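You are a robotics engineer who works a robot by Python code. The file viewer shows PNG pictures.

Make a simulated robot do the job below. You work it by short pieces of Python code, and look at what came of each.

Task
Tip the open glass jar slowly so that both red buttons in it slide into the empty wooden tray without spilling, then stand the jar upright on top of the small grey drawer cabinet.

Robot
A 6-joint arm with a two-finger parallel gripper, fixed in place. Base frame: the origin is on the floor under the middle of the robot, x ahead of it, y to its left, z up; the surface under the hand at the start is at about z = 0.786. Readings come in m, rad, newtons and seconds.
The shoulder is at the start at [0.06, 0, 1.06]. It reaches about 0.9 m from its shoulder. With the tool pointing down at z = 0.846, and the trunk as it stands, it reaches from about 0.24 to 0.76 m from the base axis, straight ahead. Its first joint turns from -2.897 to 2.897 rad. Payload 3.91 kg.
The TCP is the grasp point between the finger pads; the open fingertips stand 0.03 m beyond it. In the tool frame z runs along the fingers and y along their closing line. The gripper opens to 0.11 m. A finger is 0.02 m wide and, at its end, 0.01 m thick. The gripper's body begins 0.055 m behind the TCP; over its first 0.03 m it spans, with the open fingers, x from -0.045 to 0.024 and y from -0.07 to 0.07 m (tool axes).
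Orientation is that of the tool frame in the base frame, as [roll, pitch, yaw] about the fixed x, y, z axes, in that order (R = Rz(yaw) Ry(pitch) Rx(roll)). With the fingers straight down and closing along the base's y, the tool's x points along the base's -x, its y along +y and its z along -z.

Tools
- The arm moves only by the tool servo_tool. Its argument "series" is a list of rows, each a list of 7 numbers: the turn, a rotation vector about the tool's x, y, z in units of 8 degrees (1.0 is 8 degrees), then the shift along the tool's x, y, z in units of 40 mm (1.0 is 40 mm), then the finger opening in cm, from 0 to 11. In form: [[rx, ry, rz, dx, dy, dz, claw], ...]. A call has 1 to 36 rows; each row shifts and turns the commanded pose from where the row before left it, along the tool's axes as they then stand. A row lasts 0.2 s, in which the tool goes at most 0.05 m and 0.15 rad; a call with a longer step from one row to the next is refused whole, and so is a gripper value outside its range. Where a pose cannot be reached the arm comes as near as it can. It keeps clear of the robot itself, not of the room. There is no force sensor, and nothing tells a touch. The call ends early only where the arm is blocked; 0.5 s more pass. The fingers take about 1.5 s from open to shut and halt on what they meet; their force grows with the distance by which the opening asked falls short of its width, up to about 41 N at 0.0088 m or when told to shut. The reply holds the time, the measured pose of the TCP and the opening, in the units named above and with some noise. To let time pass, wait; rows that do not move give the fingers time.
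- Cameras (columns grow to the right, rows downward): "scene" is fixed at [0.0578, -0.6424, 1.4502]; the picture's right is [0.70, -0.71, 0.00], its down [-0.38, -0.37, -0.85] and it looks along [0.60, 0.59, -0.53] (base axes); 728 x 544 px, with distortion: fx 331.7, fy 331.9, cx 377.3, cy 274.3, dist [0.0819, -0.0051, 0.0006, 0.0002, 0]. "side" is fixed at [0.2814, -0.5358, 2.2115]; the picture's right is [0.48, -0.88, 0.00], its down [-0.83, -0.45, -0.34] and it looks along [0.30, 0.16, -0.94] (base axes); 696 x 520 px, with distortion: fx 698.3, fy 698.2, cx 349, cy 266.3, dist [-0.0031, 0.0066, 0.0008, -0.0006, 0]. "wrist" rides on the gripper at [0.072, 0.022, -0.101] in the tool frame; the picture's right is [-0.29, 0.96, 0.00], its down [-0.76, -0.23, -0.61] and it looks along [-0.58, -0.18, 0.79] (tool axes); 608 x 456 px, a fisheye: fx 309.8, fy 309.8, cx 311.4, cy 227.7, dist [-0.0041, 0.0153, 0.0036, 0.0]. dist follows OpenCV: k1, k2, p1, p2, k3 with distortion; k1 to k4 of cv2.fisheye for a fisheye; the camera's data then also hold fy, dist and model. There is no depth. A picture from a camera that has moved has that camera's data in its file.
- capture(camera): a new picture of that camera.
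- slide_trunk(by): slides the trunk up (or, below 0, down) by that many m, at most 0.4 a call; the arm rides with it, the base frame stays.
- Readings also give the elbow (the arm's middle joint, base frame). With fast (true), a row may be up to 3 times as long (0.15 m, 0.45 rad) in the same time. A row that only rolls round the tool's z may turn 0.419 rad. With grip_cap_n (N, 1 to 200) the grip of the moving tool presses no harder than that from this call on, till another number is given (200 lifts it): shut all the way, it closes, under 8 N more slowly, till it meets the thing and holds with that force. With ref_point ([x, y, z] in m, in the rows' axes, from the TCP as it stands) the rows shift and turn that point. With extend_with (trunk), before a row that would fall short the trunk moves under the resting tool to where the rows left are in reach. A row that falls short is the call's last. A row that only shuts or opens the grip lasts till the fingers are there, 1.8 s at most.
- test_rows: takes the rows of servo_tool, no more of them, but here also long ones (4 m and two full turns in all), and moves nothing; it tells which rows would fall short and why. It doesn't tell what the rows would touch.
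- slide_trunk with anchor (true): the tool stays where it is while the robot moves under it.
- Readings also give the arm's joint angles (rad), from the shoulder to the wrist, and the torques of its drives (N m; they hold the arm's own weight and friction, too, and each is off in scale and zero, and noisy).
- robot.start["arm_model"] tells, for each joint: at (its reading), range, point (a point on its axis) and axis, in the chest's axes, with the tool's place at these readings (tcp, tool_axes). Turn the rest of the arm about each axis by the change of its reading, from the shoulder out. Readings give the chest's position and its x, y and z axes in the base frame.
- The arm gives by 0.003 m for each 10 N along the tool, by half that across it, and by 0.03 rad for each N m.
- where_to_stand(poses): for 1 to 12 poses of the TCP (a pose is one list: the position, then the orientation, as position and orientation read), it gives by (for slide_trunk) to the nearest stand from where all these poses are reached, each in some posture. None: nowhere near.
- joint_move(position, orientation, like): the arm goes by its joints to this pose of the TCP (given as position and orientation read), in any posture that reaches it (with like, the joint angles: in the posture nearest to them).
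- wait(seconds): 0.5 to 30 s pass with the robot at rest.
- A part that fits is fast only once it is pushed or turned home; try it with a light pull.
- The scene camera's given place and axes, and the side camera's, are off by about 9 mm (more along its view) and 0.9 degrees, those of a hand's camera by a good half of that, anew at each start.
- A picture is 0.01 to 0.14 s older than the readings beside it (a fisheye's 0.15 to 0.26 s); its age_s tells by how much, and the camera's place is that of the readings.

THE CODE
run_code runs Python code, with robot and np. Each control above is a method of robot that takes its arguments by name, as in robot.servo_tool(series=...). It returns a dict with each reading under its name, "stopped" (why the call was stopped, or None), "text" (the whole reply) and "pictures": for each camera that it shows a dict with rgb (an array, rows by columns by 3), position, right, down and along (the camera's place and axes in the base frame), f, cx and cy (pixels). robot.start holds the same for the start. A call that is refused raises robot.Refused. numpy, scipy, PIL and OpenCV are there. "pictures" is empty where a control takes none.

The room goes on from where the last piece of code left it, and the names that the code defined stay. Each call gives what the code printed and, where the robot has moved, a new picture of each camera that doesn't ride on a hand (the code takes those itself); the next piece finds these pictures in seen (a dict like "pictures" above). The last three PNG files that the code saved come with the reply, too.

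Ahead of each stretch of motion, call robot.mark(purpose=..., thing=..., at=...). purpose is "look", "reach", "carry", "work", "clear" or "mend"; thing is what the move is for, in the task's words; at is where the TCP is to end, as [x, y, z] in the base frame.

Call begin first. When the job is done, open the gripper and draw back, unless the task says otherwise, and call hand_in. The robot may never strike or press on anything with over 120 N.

Request:
begin()

```text
The code runs in /workdir/runs/start0.
time: 0.0
position: [0.3637, -0.1602, 1.2619]
orientation: [-3.14, 0.0, -3.141]
gripper_width: 0.1096
joint angles: [0.487, 0.106, 0.0, 1.248, 0.0, 1.789, -0.487]
joint torques: [0.75, -8.2, 0.05, -8.49, -0.15, -0.07, 0.07]
elbow: [0.0679, -0.0067, 1.4257]
trunk travel left (down, up): [-0.5, 0.09]
chest position: [-0.0006, -0.0001, 1.0587]
chest axes: [[1.0, 0.0004, -0.0002], [-0.0004, 1.0, -0.0002], [0.0002, 0.0002, 1.0]]
at 0 s; pictures: scene, side
```

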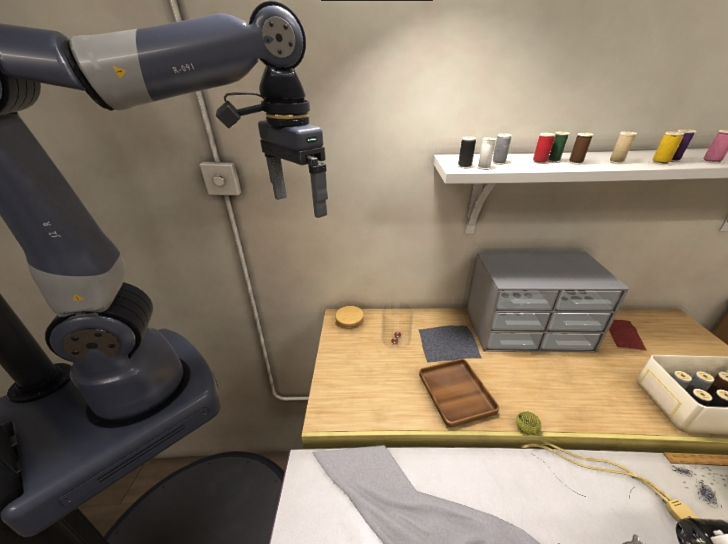

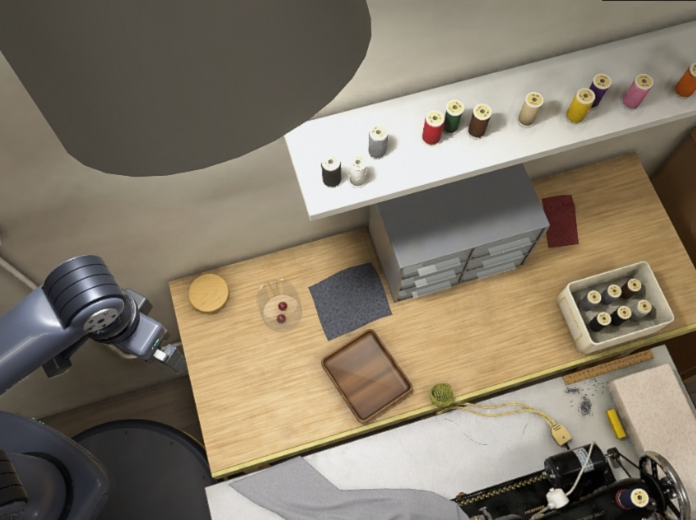

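```python
import cv2, json
from PIL import Image
print({k:v for k,v in robot.start.items() if k not in('pictures','text')})
P0=robot.start['pictures']
for k,p in P0.items():
    print(k,{a:b for a,b in p.items() if a!='rgb'})
w=robot.capture(camera='wrist')
print(w['text'])
W0=w['pictures']['wrist']
print({a:b for a,b in W0.items() if a!='rgb'})
Image.fromarray(W0['rgb']).save('w0.png')
def crop(p,x0,y0,x1,y1,s,name):
    im=Image.fromarray(p['rgb']).crop((x0,y0,x1,y1)).resize(((x1-x0)*s,(y1-y0)*s),Image.BICUBIC)
    im.save(name)
crop(P0['scene'],310,230,650,450,4,'a.png')
crop(P0['side'],160,140,580,440,3,'b.png')
```

```text
{'stopped': None, 'time': 0.0, 'position': [0.3637, -0.1602, 1.2619], 'orientation': [-3.14, 0.0, -3.141], 'gripper_width': 0.1096, 'joint angles': [0.487, 0.106, 0.0, 1.248, 0.0, 1.789, -0.487], 'joint torques': [0.75, -8.2, 0.05, -8.49, -0.15, -0.07, 0.07], 'elbow': [0.0679, -0.0067, 1.4257], 'trunk travel left (down, up)': [-0.5, 0.09], 'chest position': [-0.0006, -0.0001, 1.0587], 'chest axes': [[1.0, 0.0004, -0.0002], [-0.0004, 1.0, -0.0002], [0.0002, 0.0002, 1.0]], 'arm_model': {'at': [0.48625, 0.10629, 0.0, 1.24721, 0.0, 1.78809, -0.48642], 'range': [[-2.86234, 2.86234], [-1.46608, 2.05949], [0.0, 0.0], [0.03491, 2.6529], [-2.86234, 2.86234], [-2.00713, 2.00713], [-3.00197, 3.00197]], 'point': [[0.0598, -0.0002, -0.1655], [0.0598, -0.0002, 0.0002], [0.07, -0.0056, 0.1088], [0.0675, -0.0044, 0.3653], [0.166, -0.0564, 0.3592], [0.3633, -0.1607, 0.4085], [0.3633, -0.1607, 0.3385]], 'axis': [[0.0002, 0.0002, -1.0], [0.4673, 0.8841, 0.0002], [0.0, 0.0, 0.0], [0.4673, 0.8841, 0.0002], [0.8633, -0.4563, 0.2158], [0.4673, 0.8841, 0.0002], [0.0003, 0.0001, -1.0]], 'slides': [False, False, False, False, False, False, False], 'tcp': [0.3633, -0.1607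, 0.2035], 'tool_axes': [[-1.0, -0.0001, -0.0003], [-0.0001, 1.0, 0.0001], [0.0003, 0.0001, -1.0]]}}
scene {'position': array([ 0.0578, -0.6424,  1.4502]), 'right': array([ 0.6997, -0.7144,  0.    ]), 'down': array([-0.3814, -0.3736, -0.8455]), 'along': array([ 0.6041,  0.5916, -0.5339]), 'f': 331.7, 'cx': 377.3, 'cy': 274.3, 'fy': 331.9, 'dist': array([ 0.0819, -0.0051,  0.0006,  0.0002,  0.    ]), 'model': 'radial', 'age_s': 0.09}
wrist {'position': array([ 0.2928, -0.139 ,  1.364 ]), 'right': array([ 0.2897,  0.9571, -0.0011]), 'down': array([ 0.7602, -0.2294,  0.6078]), 'along': array([ 0.5815, -0.177 , -0.7941]), 'f': 309.8, 'cx': 311.4, 'cy': 227.7, 'fy': 309.8, 'dist': array([-0.0041,  0.0153,  0.0036,  0.    ]), 'model': 'fisheye', 'age_s': 0.23}
side {'position': array([ 0.2814, -0.5358,  2.2115]), 'right': array([ 0.4759, -0.8795,  0.    ]), 'down': array([-0.8259, -0.4469, -0.3438]), 'along': array([ 0.3023,  0.1636, -0.9391]), 'f': 698.3, 'cx': 349.0, 'cy': 266.3, 'fy': 698.2, 'dist': array([-0.0031,  0.0066,  0.0008, -0.0006,  0.    ]), 'model': 'radial', 'age_s': 0.109}
taken
{'position': array([ 0.2928, -0.139 ,  1.364 ]), 'right': array([ 0.2897,  0.9571, -0.0011]), 'down': array([ 0.7602, -0.2294,  0.6078]), 'along': array([ 0.5815, -0.177 , -0.7941]), 'f': 309.8, 'cx': 311.4, 'cy': 227.7, 'fy': 309.8, 'dist': array([-0.0041,  0.0153,  0.0036,  0.    ]), 'model': 'fisheye', 'age_s': 0.23}
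at 0 s; pictures: w0.png, a.png, b.png
```

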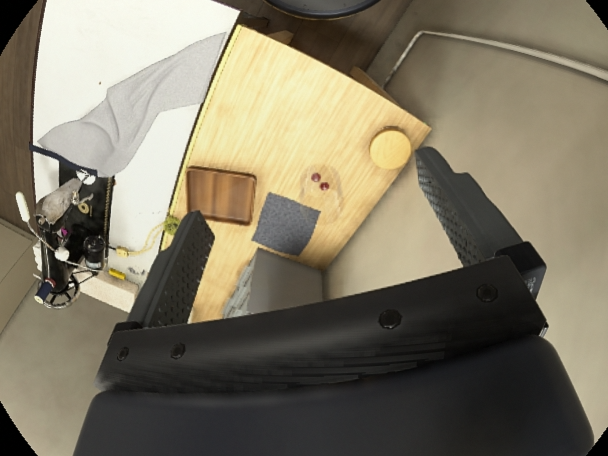

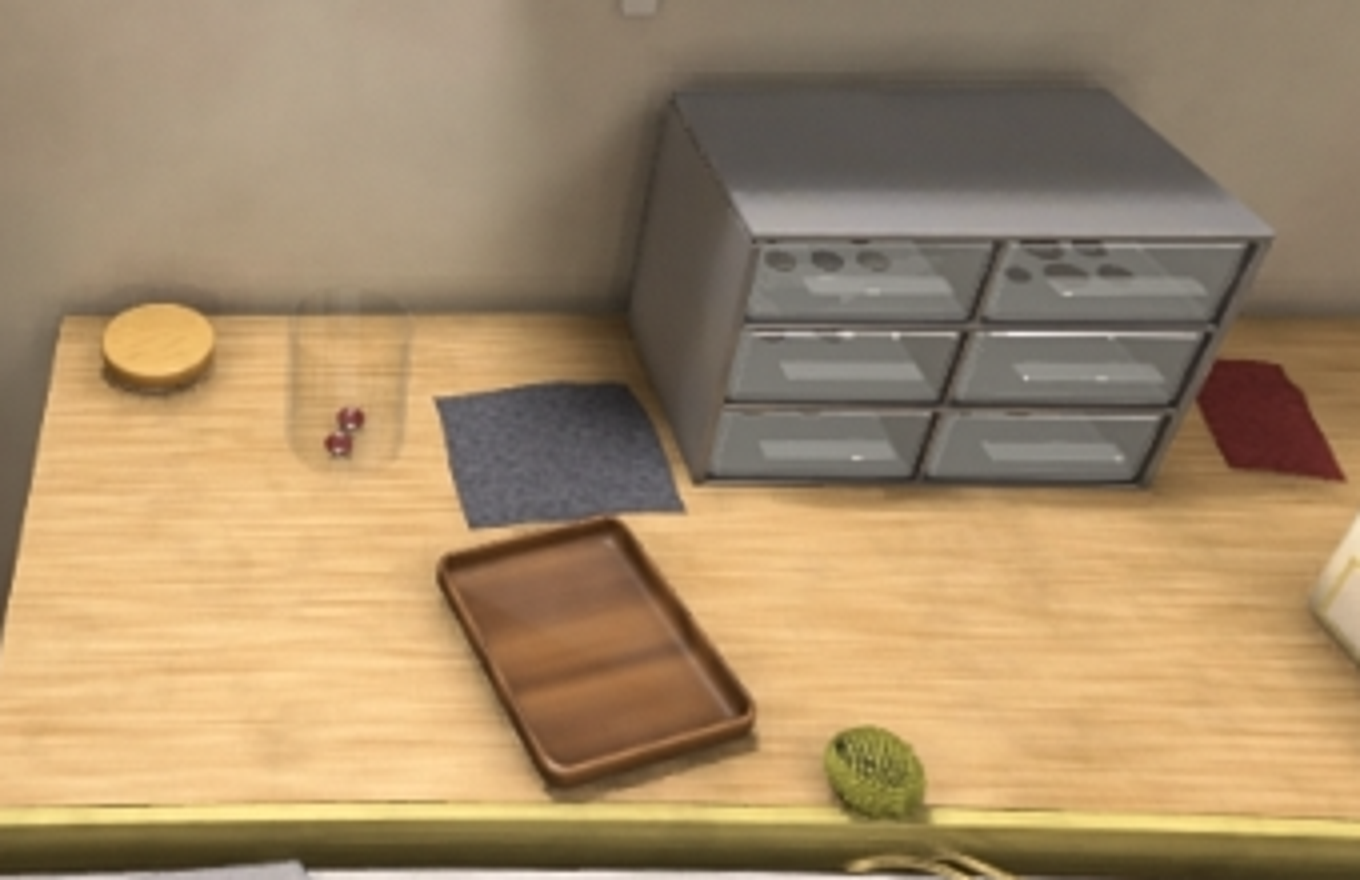

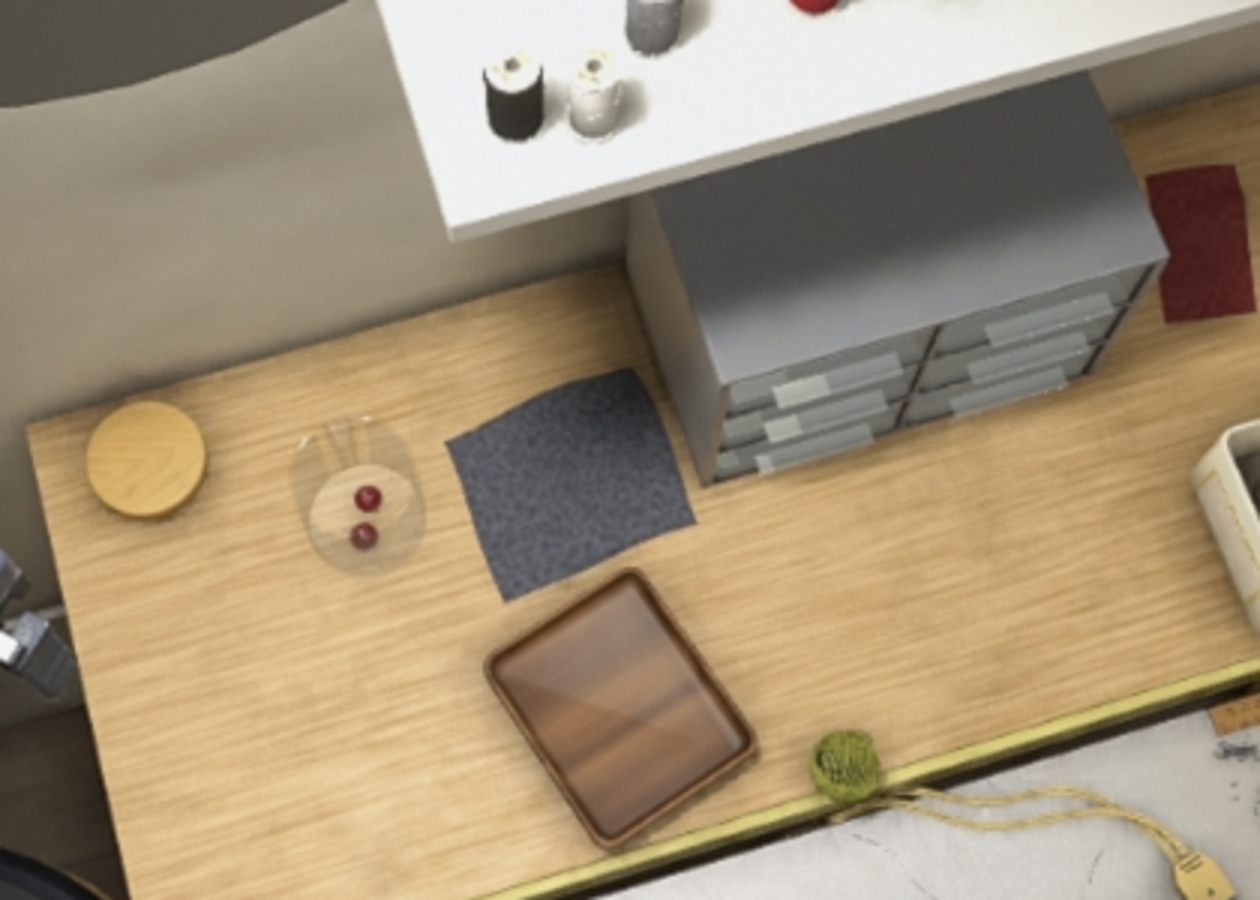

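```python
from scipy.spatial.transform import Rotation as Rot
from scipy.optimize import least_squares
def Rm(p): return np.array([p['right'],p['down'],p['along']],float)
def K(p): return np.array([[p['f'],0,p['cx']],[0,p.get('fy',p['f']),p['cy']],[0,0,1.]])
def ray(p,uv):
    a=np.array(uv,float).reshape(1,1,2)
    if p['model']=='fisheye': n=cv2.fisheye.undistortPoints(a,K(p),np.array(p['dist'],float))
    else: n=cv2.undistortPointsIter(a,K(p),np.array(p['dist'],float),None,None,(3,100,1e-9))
    d=Rm(p).T@np.array([*n.ravel(),1]); return d/np.linalg.norm(d)
def proj(p,X):
    X=np.atleast_2d(np.array(X,float)); c=(X-p['position'])@Rm(p).T
    if p['model']=='fisheye':
        r=np.hypot(c[:,0],c[:,1]); th=np.arctan2(r,c[:,2]); k=p['dist']
        td=th*(1+k[0]*th**2+k[1]*th**4+k[2]*th**6+k[3]*th**8)
        return np.c_[p['cx']+p['f']*td*c[:,0]/r,p['cy']+p['fy']*td*c[:,1]/r]
    return cv2.projectPoints(c,np.zeros(3),np.zeros(3),K(p),np.array(p['dist'],float))[0].reshape(-1,2)
def onz(p,uv,z):
    d=ray(p,uv); return p['position']+d*(z-p['position'][2])/d[2]
def tri(*obs):
    A=np.zeros((3,3));b=np.zeros(3)
    for p,uv in obs:
        d=ray(p,uv);M=np.eye(3)-np.outer(d,d);A+=M;b+=M@p['position']
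    X=np.linalg.solve(A,b)
    return X,[np.round(proj(p,X)[0]-uv,1) for p,uv in obs]
def crop(p,x0,y0,x1,y1,s,name,enh=False,pts=None):
    a=p['rgb'][y0:y1,x0:x1].astype(float)
    if enh:
        lo,hi=np.percentile(a,1,axis=(0,1)),np.percentile(a,99.5,axis=(0,1)); a=np.clip((a-lo)/(hi-lo),0,1)*255
    im=cv2.resize(a.astype(np.uint8),None,fx=s,fy=s,interpolation=cv2.INTER_CUBIC)
    if pts is not None:
        for u,v in pts: cv2.circle(im,(int(round((u-x0+.5)*s-.5)),int(round((v-y0+.5)*s-.5))),1,(0,0,255),-1)
    Image.fromarray(im).save(name)
S=P0['scene'];D=P0['side']
crop(S,365,285,435,365,12,'a.png',True)
crop(D,240,265,320,345,12,'b.png',True)
crop(W0,160,110,440,330,5,'c.png')
np.set_printoptions(precision=4,suppress=True)
```

```text
at 0 s; pictures: a.png, b.png, c.png
```

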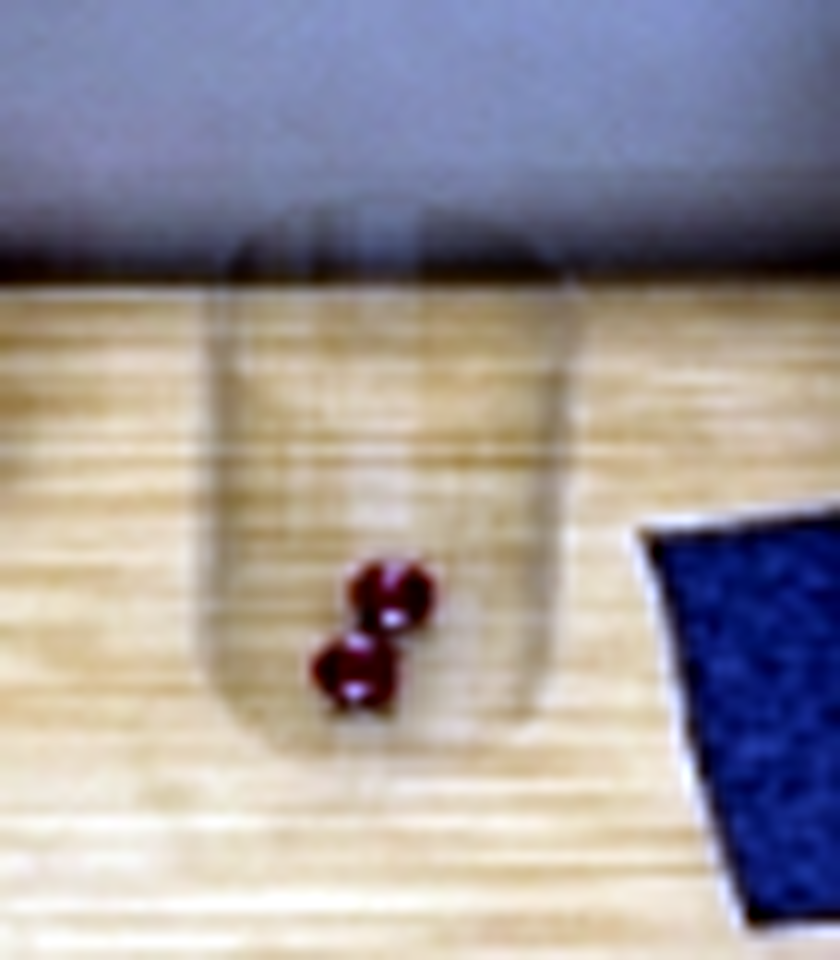

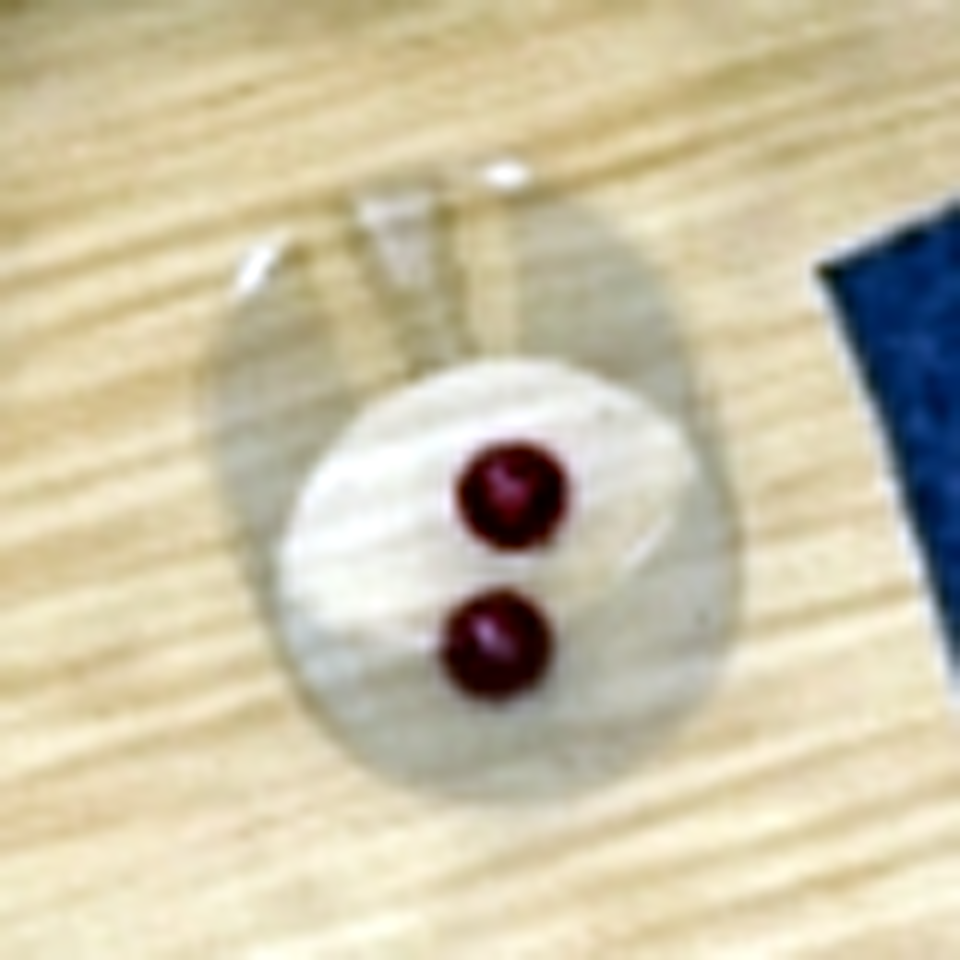

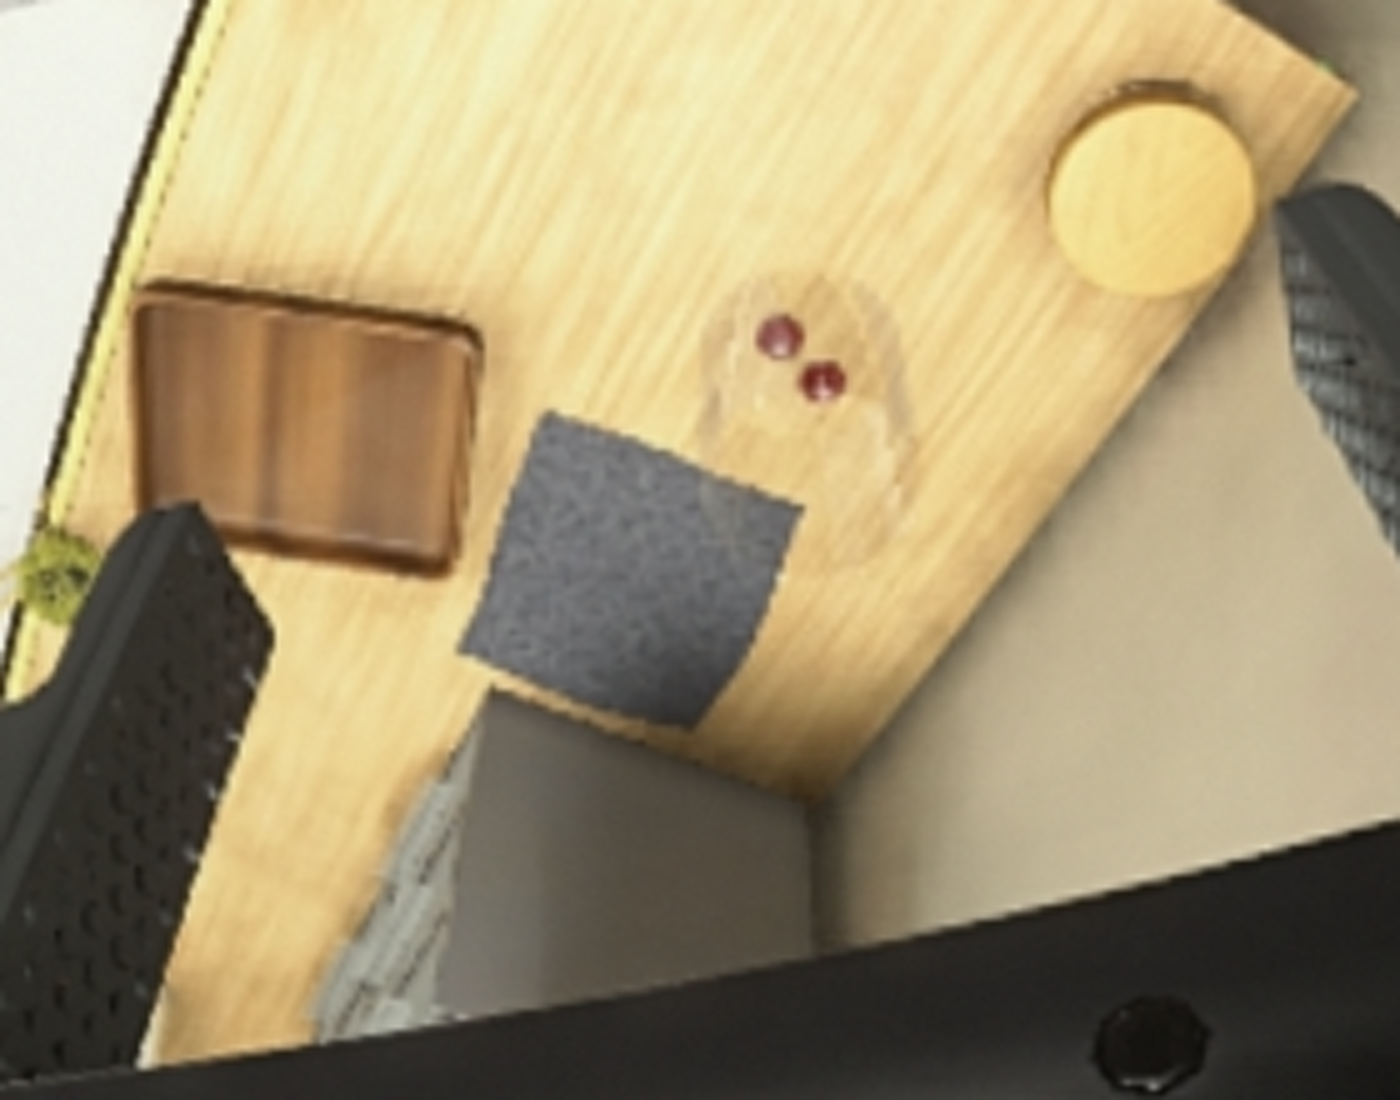

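```python
crop(S,420,115,728,300,4,'a.png')
crop(S,200,70,350,230,7,'b.png')
crop(D,270,20,696,260,3,'c.png')
```

```text
at 0 s; pictures: a.png, b.png, c.png
```

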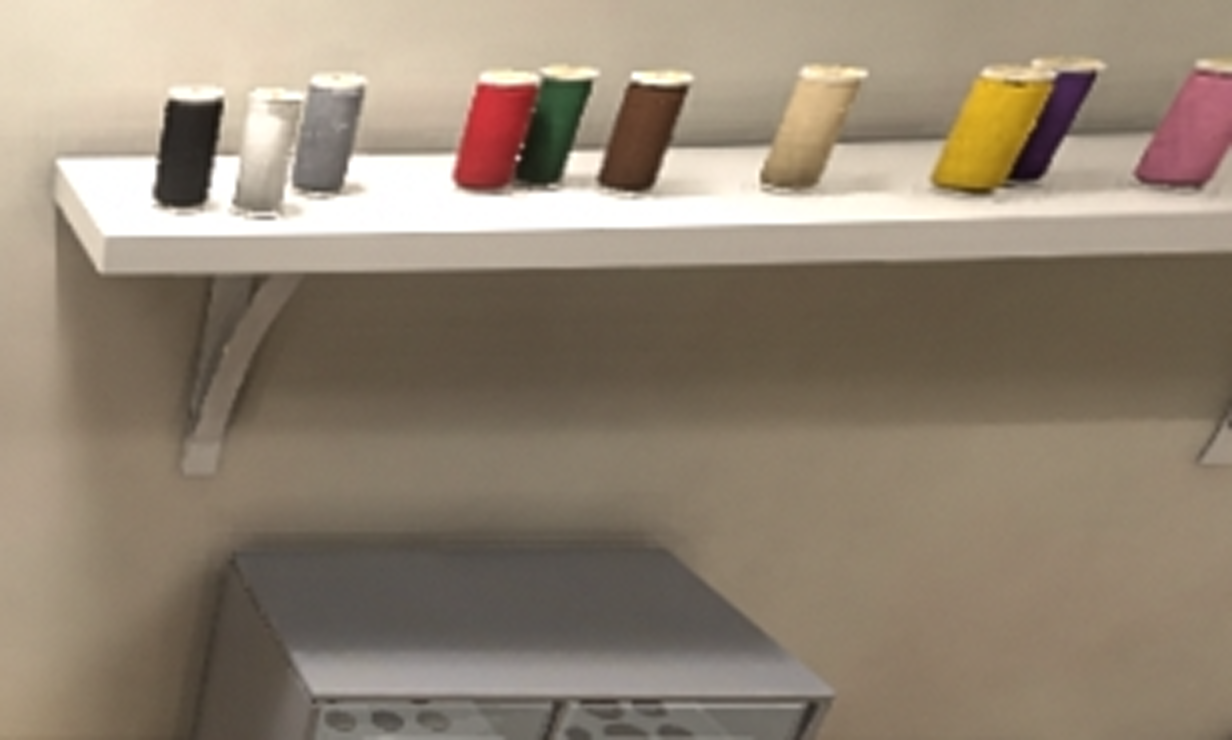

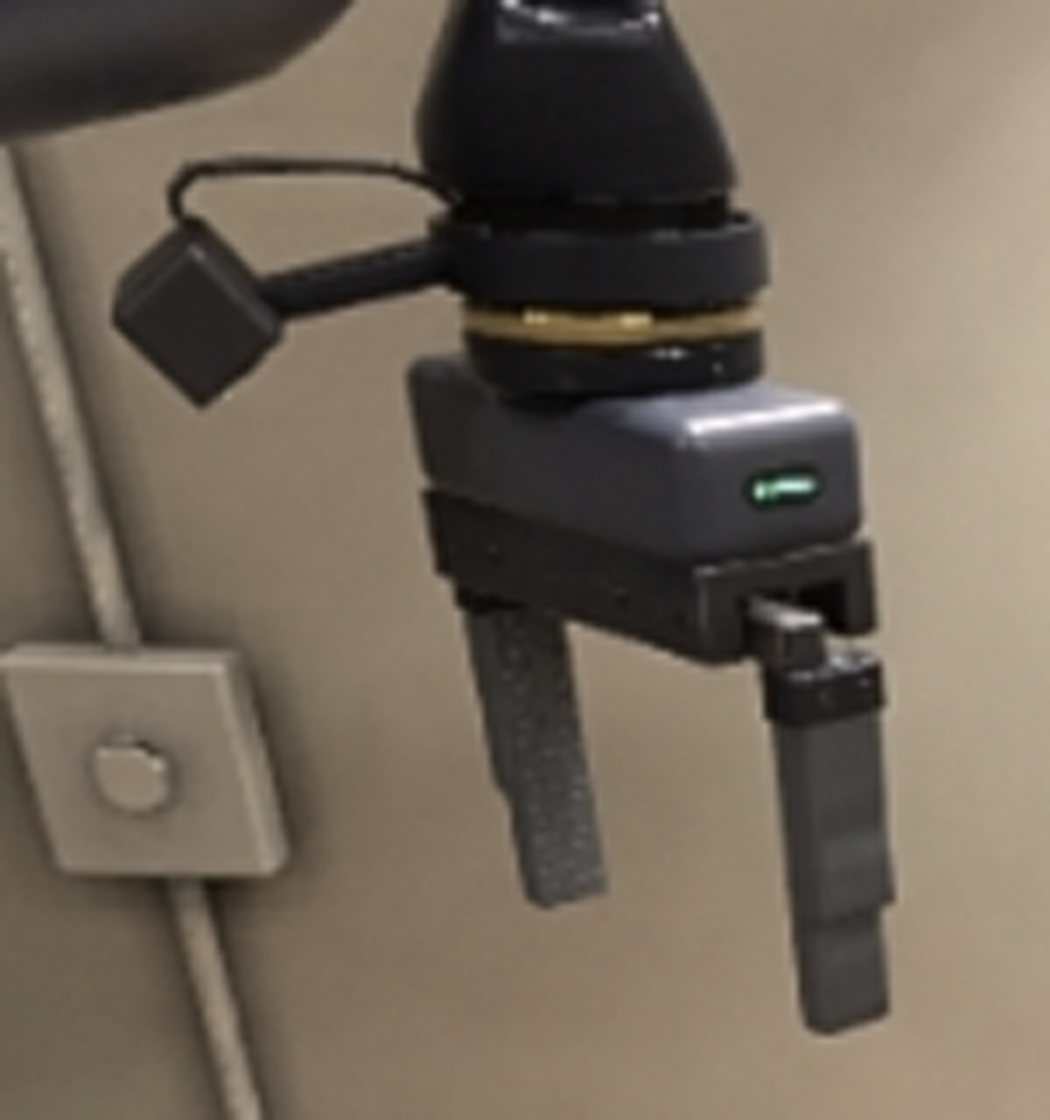

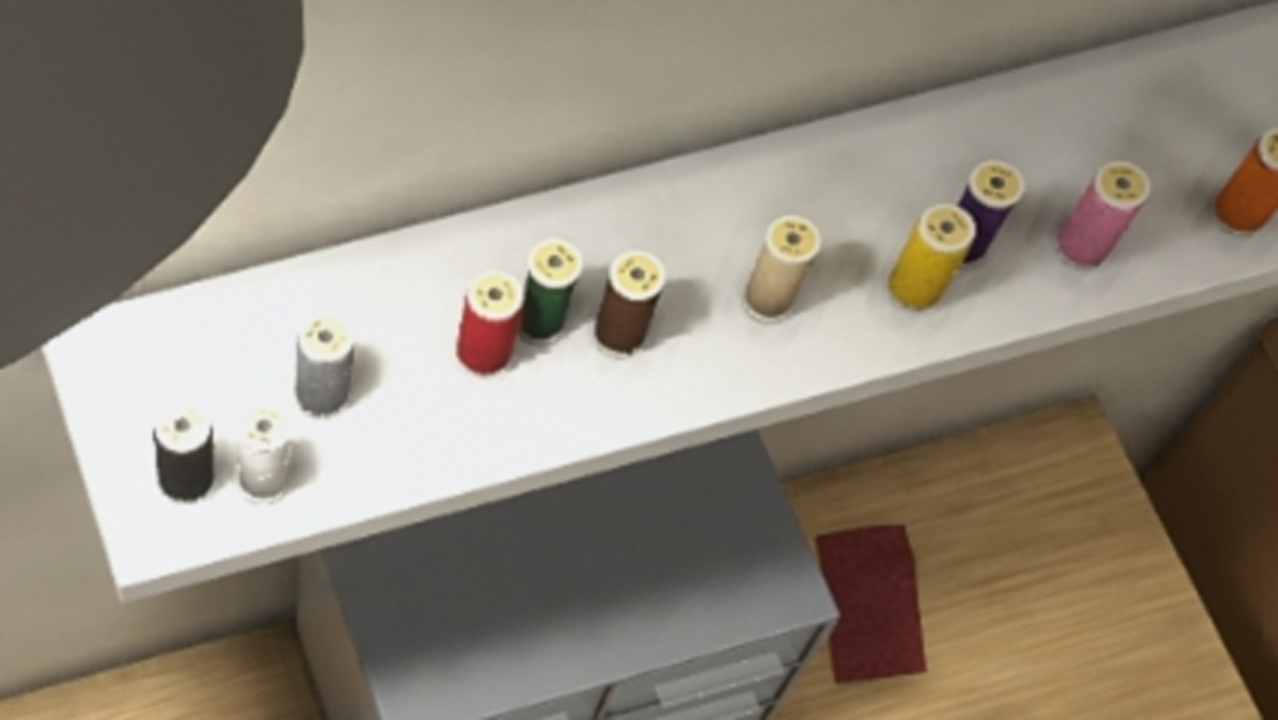

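```python
def cp(x0,y0,s): return lambda X,Y: np.array([x0+(X+.5)/s-.5,y0+(Y+.5)/s-.5])
s4=cp(310,230,4);d3=cp(160,140,3);w5=cp(160,110,5);s12=cp(365,285,12);d12=cp(240,265,12);sh=cp(420,115,4);dh=cp(270,20,3);sg=cp(200,70,7)
L={
'bA':dict(S=s12(393,597),D=d12(513,495),W0=w5(822,380)),
'bB':dict(S=s12(356,672),D=d12(497,645),W0=w5(779,336)),
'c1':dict(S=s4(436,398),D=d3(446,443),W0=w5(805,509)),
'c2':dict(S=s4(471,528),D=d3(506,601),W0=w5(548,408)),
'c3':dict(S=s4(686,512),D=d3(696,522),W0=w5(459,652)),
'c4':dict(S=s4(625,383),D=d3(632,367),W0=w5(693,730)),
'tab':dict(S=s4(62,316),D=d3(26,425),W0=w5(1358,95)),
'lid':dict(S=s4(159,340),D=d3(146,458),W0=w5(1152,198)),
'cabBFL':dict(S=s4(697,484),D=d3(706,487),W0=w5(492,688)),
'cabTFL':dict(S=s4(752,236),D=d3(724,384)),
'cabTFR':dict(S=s4(1274,235),D=d3(1168,256)),
'yarn':dict(S=s4(875,772),D=d3(845,766),W0=w5(58,577)),
't1':dict(S=s4(439,563),D=d3(485,665),W0=w5(480,332)),
't2':dict(S=s4(615,518),D=d3(633,567),W0=w5(452,575)),
't3':dict(S=s4(755,712),D=d3(756,745)),
't4':dict(S=s4(558,780),D=d3(608,846),W0=w5(136,292)),
'shTFL':dict(S=sh(104,237),D=dh(117,585)),
'shBFL':dict(S=sh(100,273),D=dh(122,601)),
'spK':dict(S=sh(196,92),D=dh(182,425)),
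'spG':dict(S=sh(339,78),D=dh(325,336)),
'spR':dict(S=sh(509,76),D=dh(495,294)),
'spB':dict(S=sh(662,76),D=dh(637,274)),
'spT':dict(S=sh(834,72),D=dh(793,238)),
'spY':dict(S=sh(1017,72),D=dh(947,227)),
'red1':dict(S=s4(1345,480),D=dh(927,672)),
'red2':dict(S=s4(1230,467),D=dh(836,682)),
}
raw={'S':S,'D':D,'W0':W0}
def adj(p,e):
    q=dict(p); R=Rot.from_rotvec(e[:3]).as_matrix()@Rm(p)
    q['right'],q['down'],q['along']=R; q['position']=p['position']+Rm(p).T@e[3:6]; return q
flat=['c1','c2','c3','c4','tab','cabBFL','red1','red2']
known=[]
def pose(r): return np.array(r['position']),Rot.from_euler('xyz',r['orientation']).as_matrix()
p0,R0=pose(robot.start)
known.append(('S',p0+R0@np.array([0,0.055,0.03]),sg(574,900)))
known.append(('S',p0+R0@np.array([0,-0.065,0.03]),sg(853,1026)))
def BA():
    names=list(L)
    def cams(x): return {k:adj(v,x[{'S':0,'D':6,'W':12}[k[0]]:][:6]) for k,v in raw.items()}
    def f(x):
        C=cams(x);r=[]
        for i,n in enumerate(names):
            X=x[18+3*i:21+3*i]
            for c,uv in L[n].items(): r+=list((proj(C[c],X)[0]-uv)/0.6)
            if n in flat: r.append((X[2]-0.7865)/0.0015)
        for c,X,uv in known: r+=list((proj(C[c],X)[0]-uv)/1.5)
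        for j,s in ((0,1),(6,1),(12,.55)):
            r+=list(x[j:j+3]/(0.009*s))+list(x[j+3:j+6]/(np.array([.005,.005,.008])*s))
        return np.array(r)
    x0=np.r_[np.zeros(18),np.concatenate([tri(*[(raw[c],uv) for c,uv in L[n].items()])[0] for n in names])]
    o=least_squares(f,x0,loss='soft_l1')
    C=cams(o.x);X={n:o.x[18+3*i:21+3*i] for i,n in enumerate(names)}
    print(o.x[:18].reshape(3,6),o.cost)
    for n in names: print(n,X[n],[np.round(proj(C[c],X[n])[0]-uv,1).tolist() for c,uv in L[n].items()])
    for c,Xk,uv in known: print(proj(C[c],Xk)[0]-uv)
    return C,X,o.x[:18].reshape(3,6)
C,X,E=BA()
```

```text
[[ 0.0098 -0.0113  0.0056  0.003   0.0022 -0.01  ]
 [-0.0081 -0.0029 -0.002   0.0008 -0.0013  0.0068]
 [-0.0044 -0.0018 -0.0009  0.0005 -0.0009 -0.0003]] 10.319829346073934
bA [ 0.6077 -0.2049  0.7928] [[0.0, -0.2], [0.2, 0.2], [0.2, -0.1]]
bB [ 0.5821 -0.2162  0.7935] [[0.2, -0.1], [0.1, 0.3], [0.2, -0.0]]
c1 [ 0.6723 -0.2313  0.7868] [[-0.2, 0.1], [0.2, -0.3], [-0.1, -0.3]]
c2 [ 0.5904 -0.3243  0.7861] [[-0.2, 0.1], [-0.2, -0.2], [-0.4, 0.2]]
c3 [ 0.7042 -0.4157  0.7863] [[-0.1, -0.3], [0.2, -0.1], [-0.2, -0.3]]
c4 [ 0.786  -0.3213  0.7867] [[0.1, 0.1], [-0.0, 0.0], [0.1, -0.0]]
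tab [0.5407 0.0404 0.7864] [[0.2, -0.3], [0.1, 0.1], [0.1, -0.2]]
lid [ 0.5562 -0.0561  0.8076] [[-0.3, 0.1], [0.2, 0.1], [0.1, 0.2]]
cabBFL [ 0.7307 -0.4094  0.7866] [[-0.0, 0.1], [-0.1, -0.3], [-0.2, -0.1]]
cabTFL [ 0.7303 -0.4068  0.9919] [[0.6, 0.1], [-0.5, -0.0]]
cabTFR [ 0.9404 -0.6165  0.9939] [[-0.1, -0.0], [0.1, 0.0]]
yarn [ 0.5936 -0.5821  0.8037] [[0.2, -0.1], [-0.1, 0.5], [0.4, 0.2]]
t1 [ 0.5417 -0.3346  0.7979] [[-0.1, 0.8], [-0.5, -0.3], [-0.3, 0.5]]
t2 [ 0.65   -0.3929  0.8027] [[-0.1, 0.0], [-0.0, -0.2], [-0.2, -0.1]]
t3 [ 0.578  -0.5229  0.808 ] [[0.1, 0.0], [-0.1, -0.0]]
t4 [ 0.473  -0.4672  0.8001] [[0.2, -0.3], [0.1, 0.3], [0.2, -0.2]]
shTFL [ 0.6437 -0.2762  1.2567] [[-0.3, -0.0], [0.2, -0.0]]
shBFL [ 0.6438 -0.2775  1.2385] [[0.1, 0.0], [-0.1, 0.0]]
spK [ 0.7096 -0.2781  1.3159] [[-0.0, -0.0], [0.0, -0.0]]
spG [ 0.7855 -0.3162  1.3169] [[-0.1, -0.0], [0.1, 0.0]]
spR [ 0.8467 -0.3787  1.3165] [[0.1, 0.0], [-0.1, -0.0]]
spB [ 0.8905 -0.436   1.3167] [[-0.2, -0.0], [0.1, 0.0]]
spT [ 0.9465 -0.4959  1.3168] [[-0.2, -0.1], [0.1, 0.0]]
spY [ 0.9892 -0.5606  1.3167] [[0.3, 0.1], [-0.3, -0.1]]
red1 [ 1.042  -0.7046  0.7867] [[0.1, 0.2], [-0.2, -0.1]]
red2 [ 1.003  -0.6497  0.7865] [[-0.2, -0.0], [0.2, 0.1]]
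[-0.1802  0.0279]
[0.302  0.4524]
at 0 s; pictures: none, as the robot has not moved
```

```python
ZT=0.7865
def circ(c,r,z,n=60): 
    t=np.linspace(0,2*np.pi,n,endpoint=False); return np.c_[c[0]+r*np.cos(t),c[1]+r*np.sin(t),np.full(n,z)]
# outline points
obs={'D':[d12(*q) for q in [(197,390),(215,310),(255,255),(400,183),(500,172),(600,205),(665,270),(700,370),(745,560),(738,650),(690,735),(600,795),(500,805),(400,785),(320,725),(270,640),(225,510)]],
'S':[s12(*q) for q in [(208,300),(205,450),(200,620),(230,715),(300,755),(380,765),(480,750),(545,690),(562,550),(578,330),(560,265),(480,212),(390,195),(290,212),(235,255)]],
'W0':[w5(*q) for q in [(790,268),(850,280),(895,330),(917,430),(905,510),(870,560),(810,578),(740,555),(700,490),(698,400),(705,330),(740,285)]]}
def hull(c,x):
    pts=np.r_[proj(C[c],circ(x,x[2],ZT)),proj(C[c],circ(x,x[2],ZT+x[3]))].astype(np.float32)
    return cv2.convexHull(pts)
def f(x): return np.array([cv2.pointPolygonTest(hull(c,x),(float(u),float(v)),True) for c in obs for u,v in obs[c]])
o=least_squares(f,[0.595,-0.205,0.04,0.1],diff_step=1e-3,loss='soft_l1',f_scale=.5);print(o.x,np.round(o.fun,1))
J=o.x
pts=np.r_[circ(J,J[2],ZT),circ(J,J[2],ZT+J[3])]
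crop(S,365,285,435,365,12,'a.png',True,proj(C['S'],pts))
crop(D,240,265,320,345,12,'b.png',True,proj(C['D'],pts))
crop(W0,285,150,360,240,11,'c.png',True,proj(C['W0'],pts))
print(onz(C['S'],s4(674,93),0.993),onz(C['S'],s4(1105,88),0.993),onz(C['S'],sh(57,158),1.2567))
```

```text
[ 0.5951 -0.2103  0.0412  0.1038] [-0.7 -0.9 -0.6  0.9  0.4  0.   0.1  0.3 -0.2 -0.6 -0.8 -0.6  0.3  0.
 -0.2 -0.7 -0.1 -0.1 -0.  -0.1  0.2  0.8  1.3  0.7  0.  -0.2 -0.  -0.2
 -0.1 -0.1 -0.   0.5  0.9  1.2  0.4 -0.6  1.9 -0.1 -0.5  0.4  0.7 -0.6
 -0.3  0.4]
[ 0.8531 -0.2833  0.993 ] [ 1.0689 -0.4913  0.993 ] [ 0.7615 -0.1619  1.2567]
at 0 s; pictures: a.png, b.png, c.png
```

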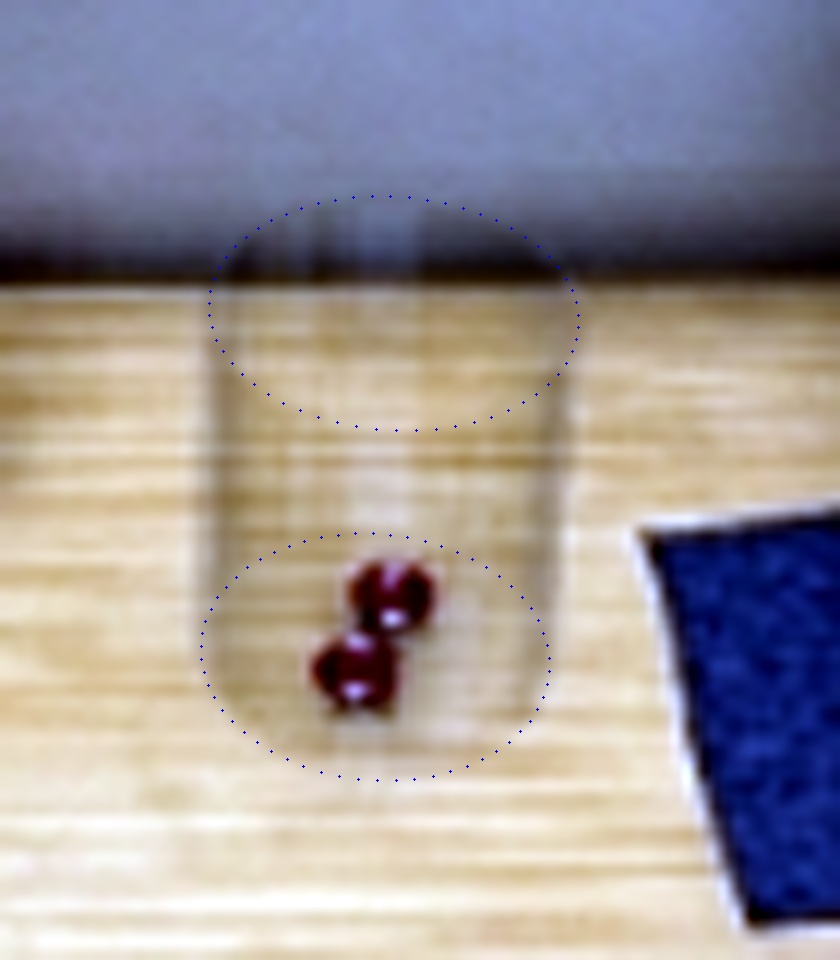

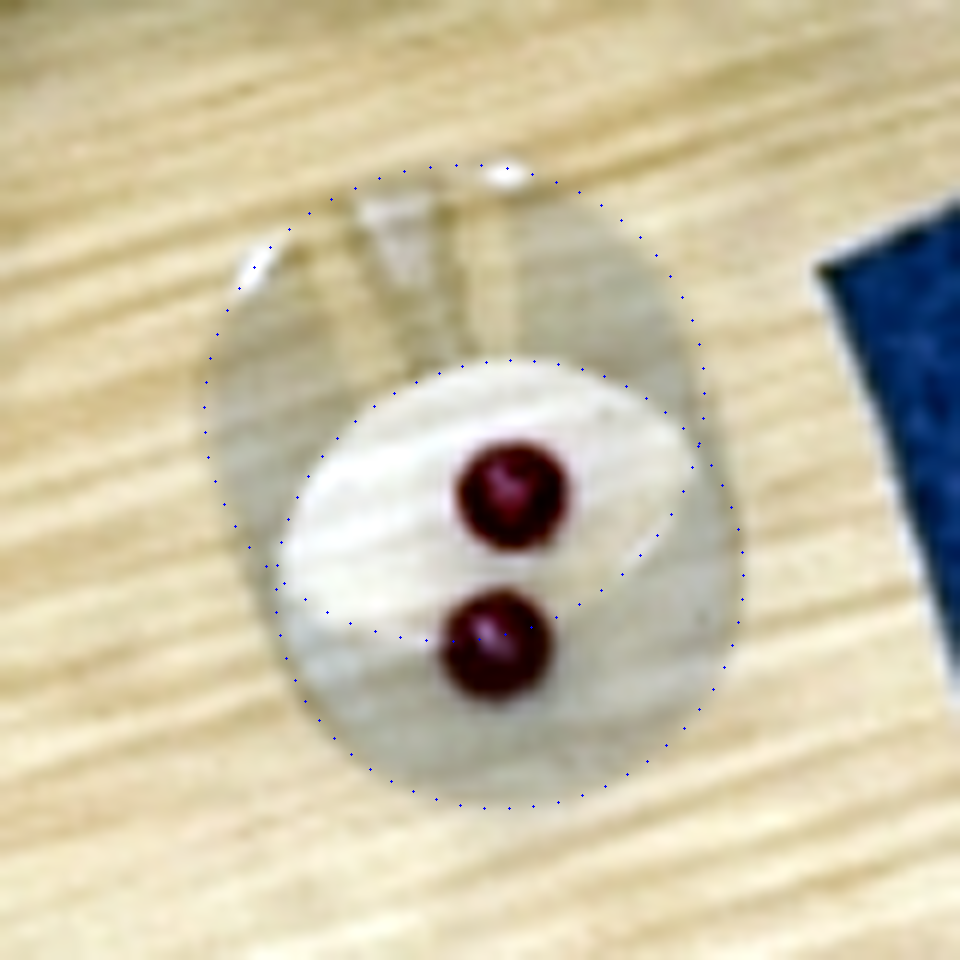

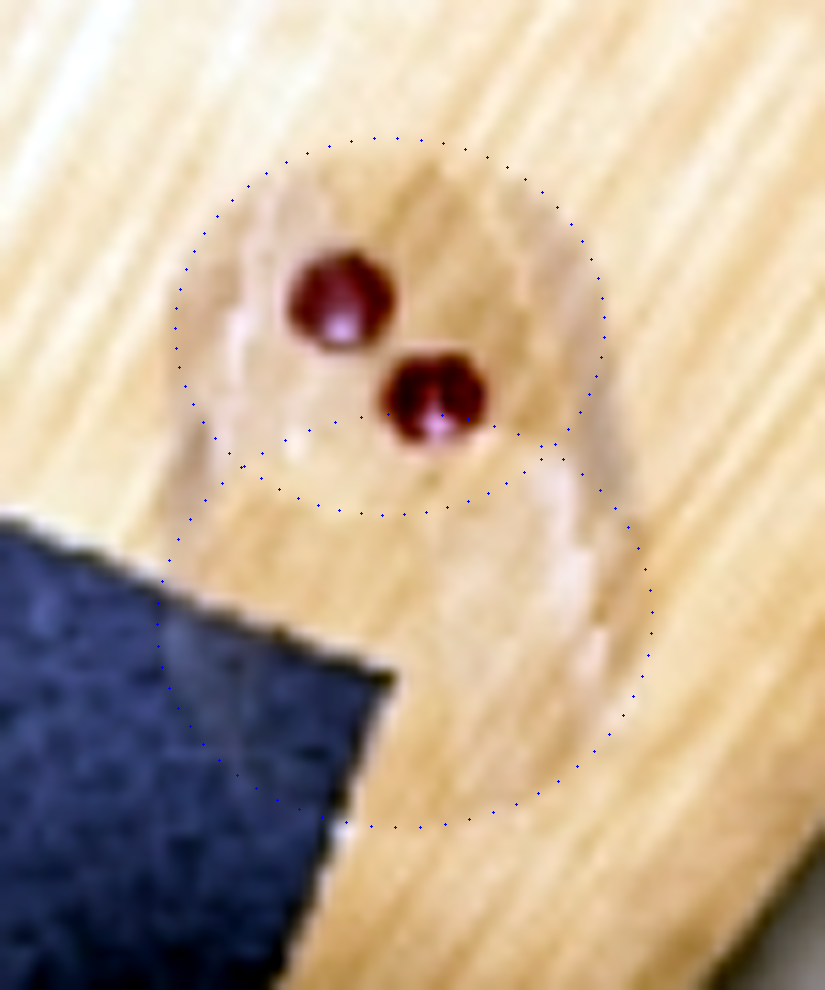

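```python
AM=robot.start['arm_model'];CH=np.array(robot.start['chest position'])
qa=np.array(AM['at']);PT=np.array(AM['point']);AX=np.array(AM['axis']);RG=np.array(AM['range'])
IDX=[0,1,3,4,5,6]
def fk(q,dz=0,all=False):
    R=np.eye(3);t=np.zeros(3);fr=[]
    for i in range(7):
        if i!=2:
            Ri=Rot.from_rotvec(AX[i]/np.linalg.norm(AX[i])*(q[i]-qa[i])).as_matrix()
            t=t+R@(PT[i]-Ri@PT[i]);R=R@Ri
        fr.append((R@PT[i]+t+CH+[0,0,dz],R@AX[i]))
    p=R@np.array(AM['tcp'])+t+CH+[0,0,dz];Rt=R@np.array(AM['tool_axes']).T
    return (p,Rt,fr) if all else (p,Rt)
def ik(p,R,q0,dz=0):
    def f(x):
        q=np.zeros(7);q[IDX]=x;pp,RR=fk(q,dz)
        return np.r_[pp-p,0.2*Rot.from_matrix(RR@R.T).as_rotvec(),1e-4*(x-np.array(q0)[IDX])]
    o=least_squares(f,np.array(q0)[IDX]);q=np.zeros(7);q[IDX]=o.x
    return q,np.linalg.norm(o.fun[:6])
def Rtool(az,p):
    az,p=np.radians([az,p]);z=np.array([np.cos(az)*np.cos(p),np.sin(az)*np.cos(p),-np.sin(p)]);y=np.array([-np.sin(az),np.cos(az),0])
    return np.c_[np.cross(y,z),y,z]
# hand shape check
def boxpts(lo,hi,n=6):
    g=[np.linspace(lo[i],hi[i],n) for i in range(3)];P=np.array(np.meshgrid(*g)).reshape(3,-1).T
    e=sum(((P[:,i]==lo[i])|(P[:,i]==hi[i])).astype(int) for i in range(3));return P[e>=2]
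camR=np.array([[-0.29,0.96,0],[-0.76,-0.23,-0.61],[-0.58,-0.18,0.79]]);camP=np.array([0.072,0.022,-0.101])
camB=boxpts([-.016,-.016,-.032],[.016,.016,0.0])@camR+camP
body=boxpts([-.024,-.07,-.11],[.024,.07,-.055],10)
crop(S,200,0,350,230,5,'a.png',False,proj(C['S'],np.r_[camB,body,[[0,0,-.205]]]@R0.T+p0))
crop(S,410,350,510,440,11,'b.png')
crop(D,310,320,425,430,9,'c.png')
print(fk(qa))
```

```text
(array([ 0.3627, -0.1608,  1.2622]), array([[-1.    , -0.0001,  0.0003],
       [-0.0001,  1.    ,  0.0001],
       [-0.0003,  0.0001, -1.    ]]))
at 0 s; pictures: a.png, b.png, c.png
```

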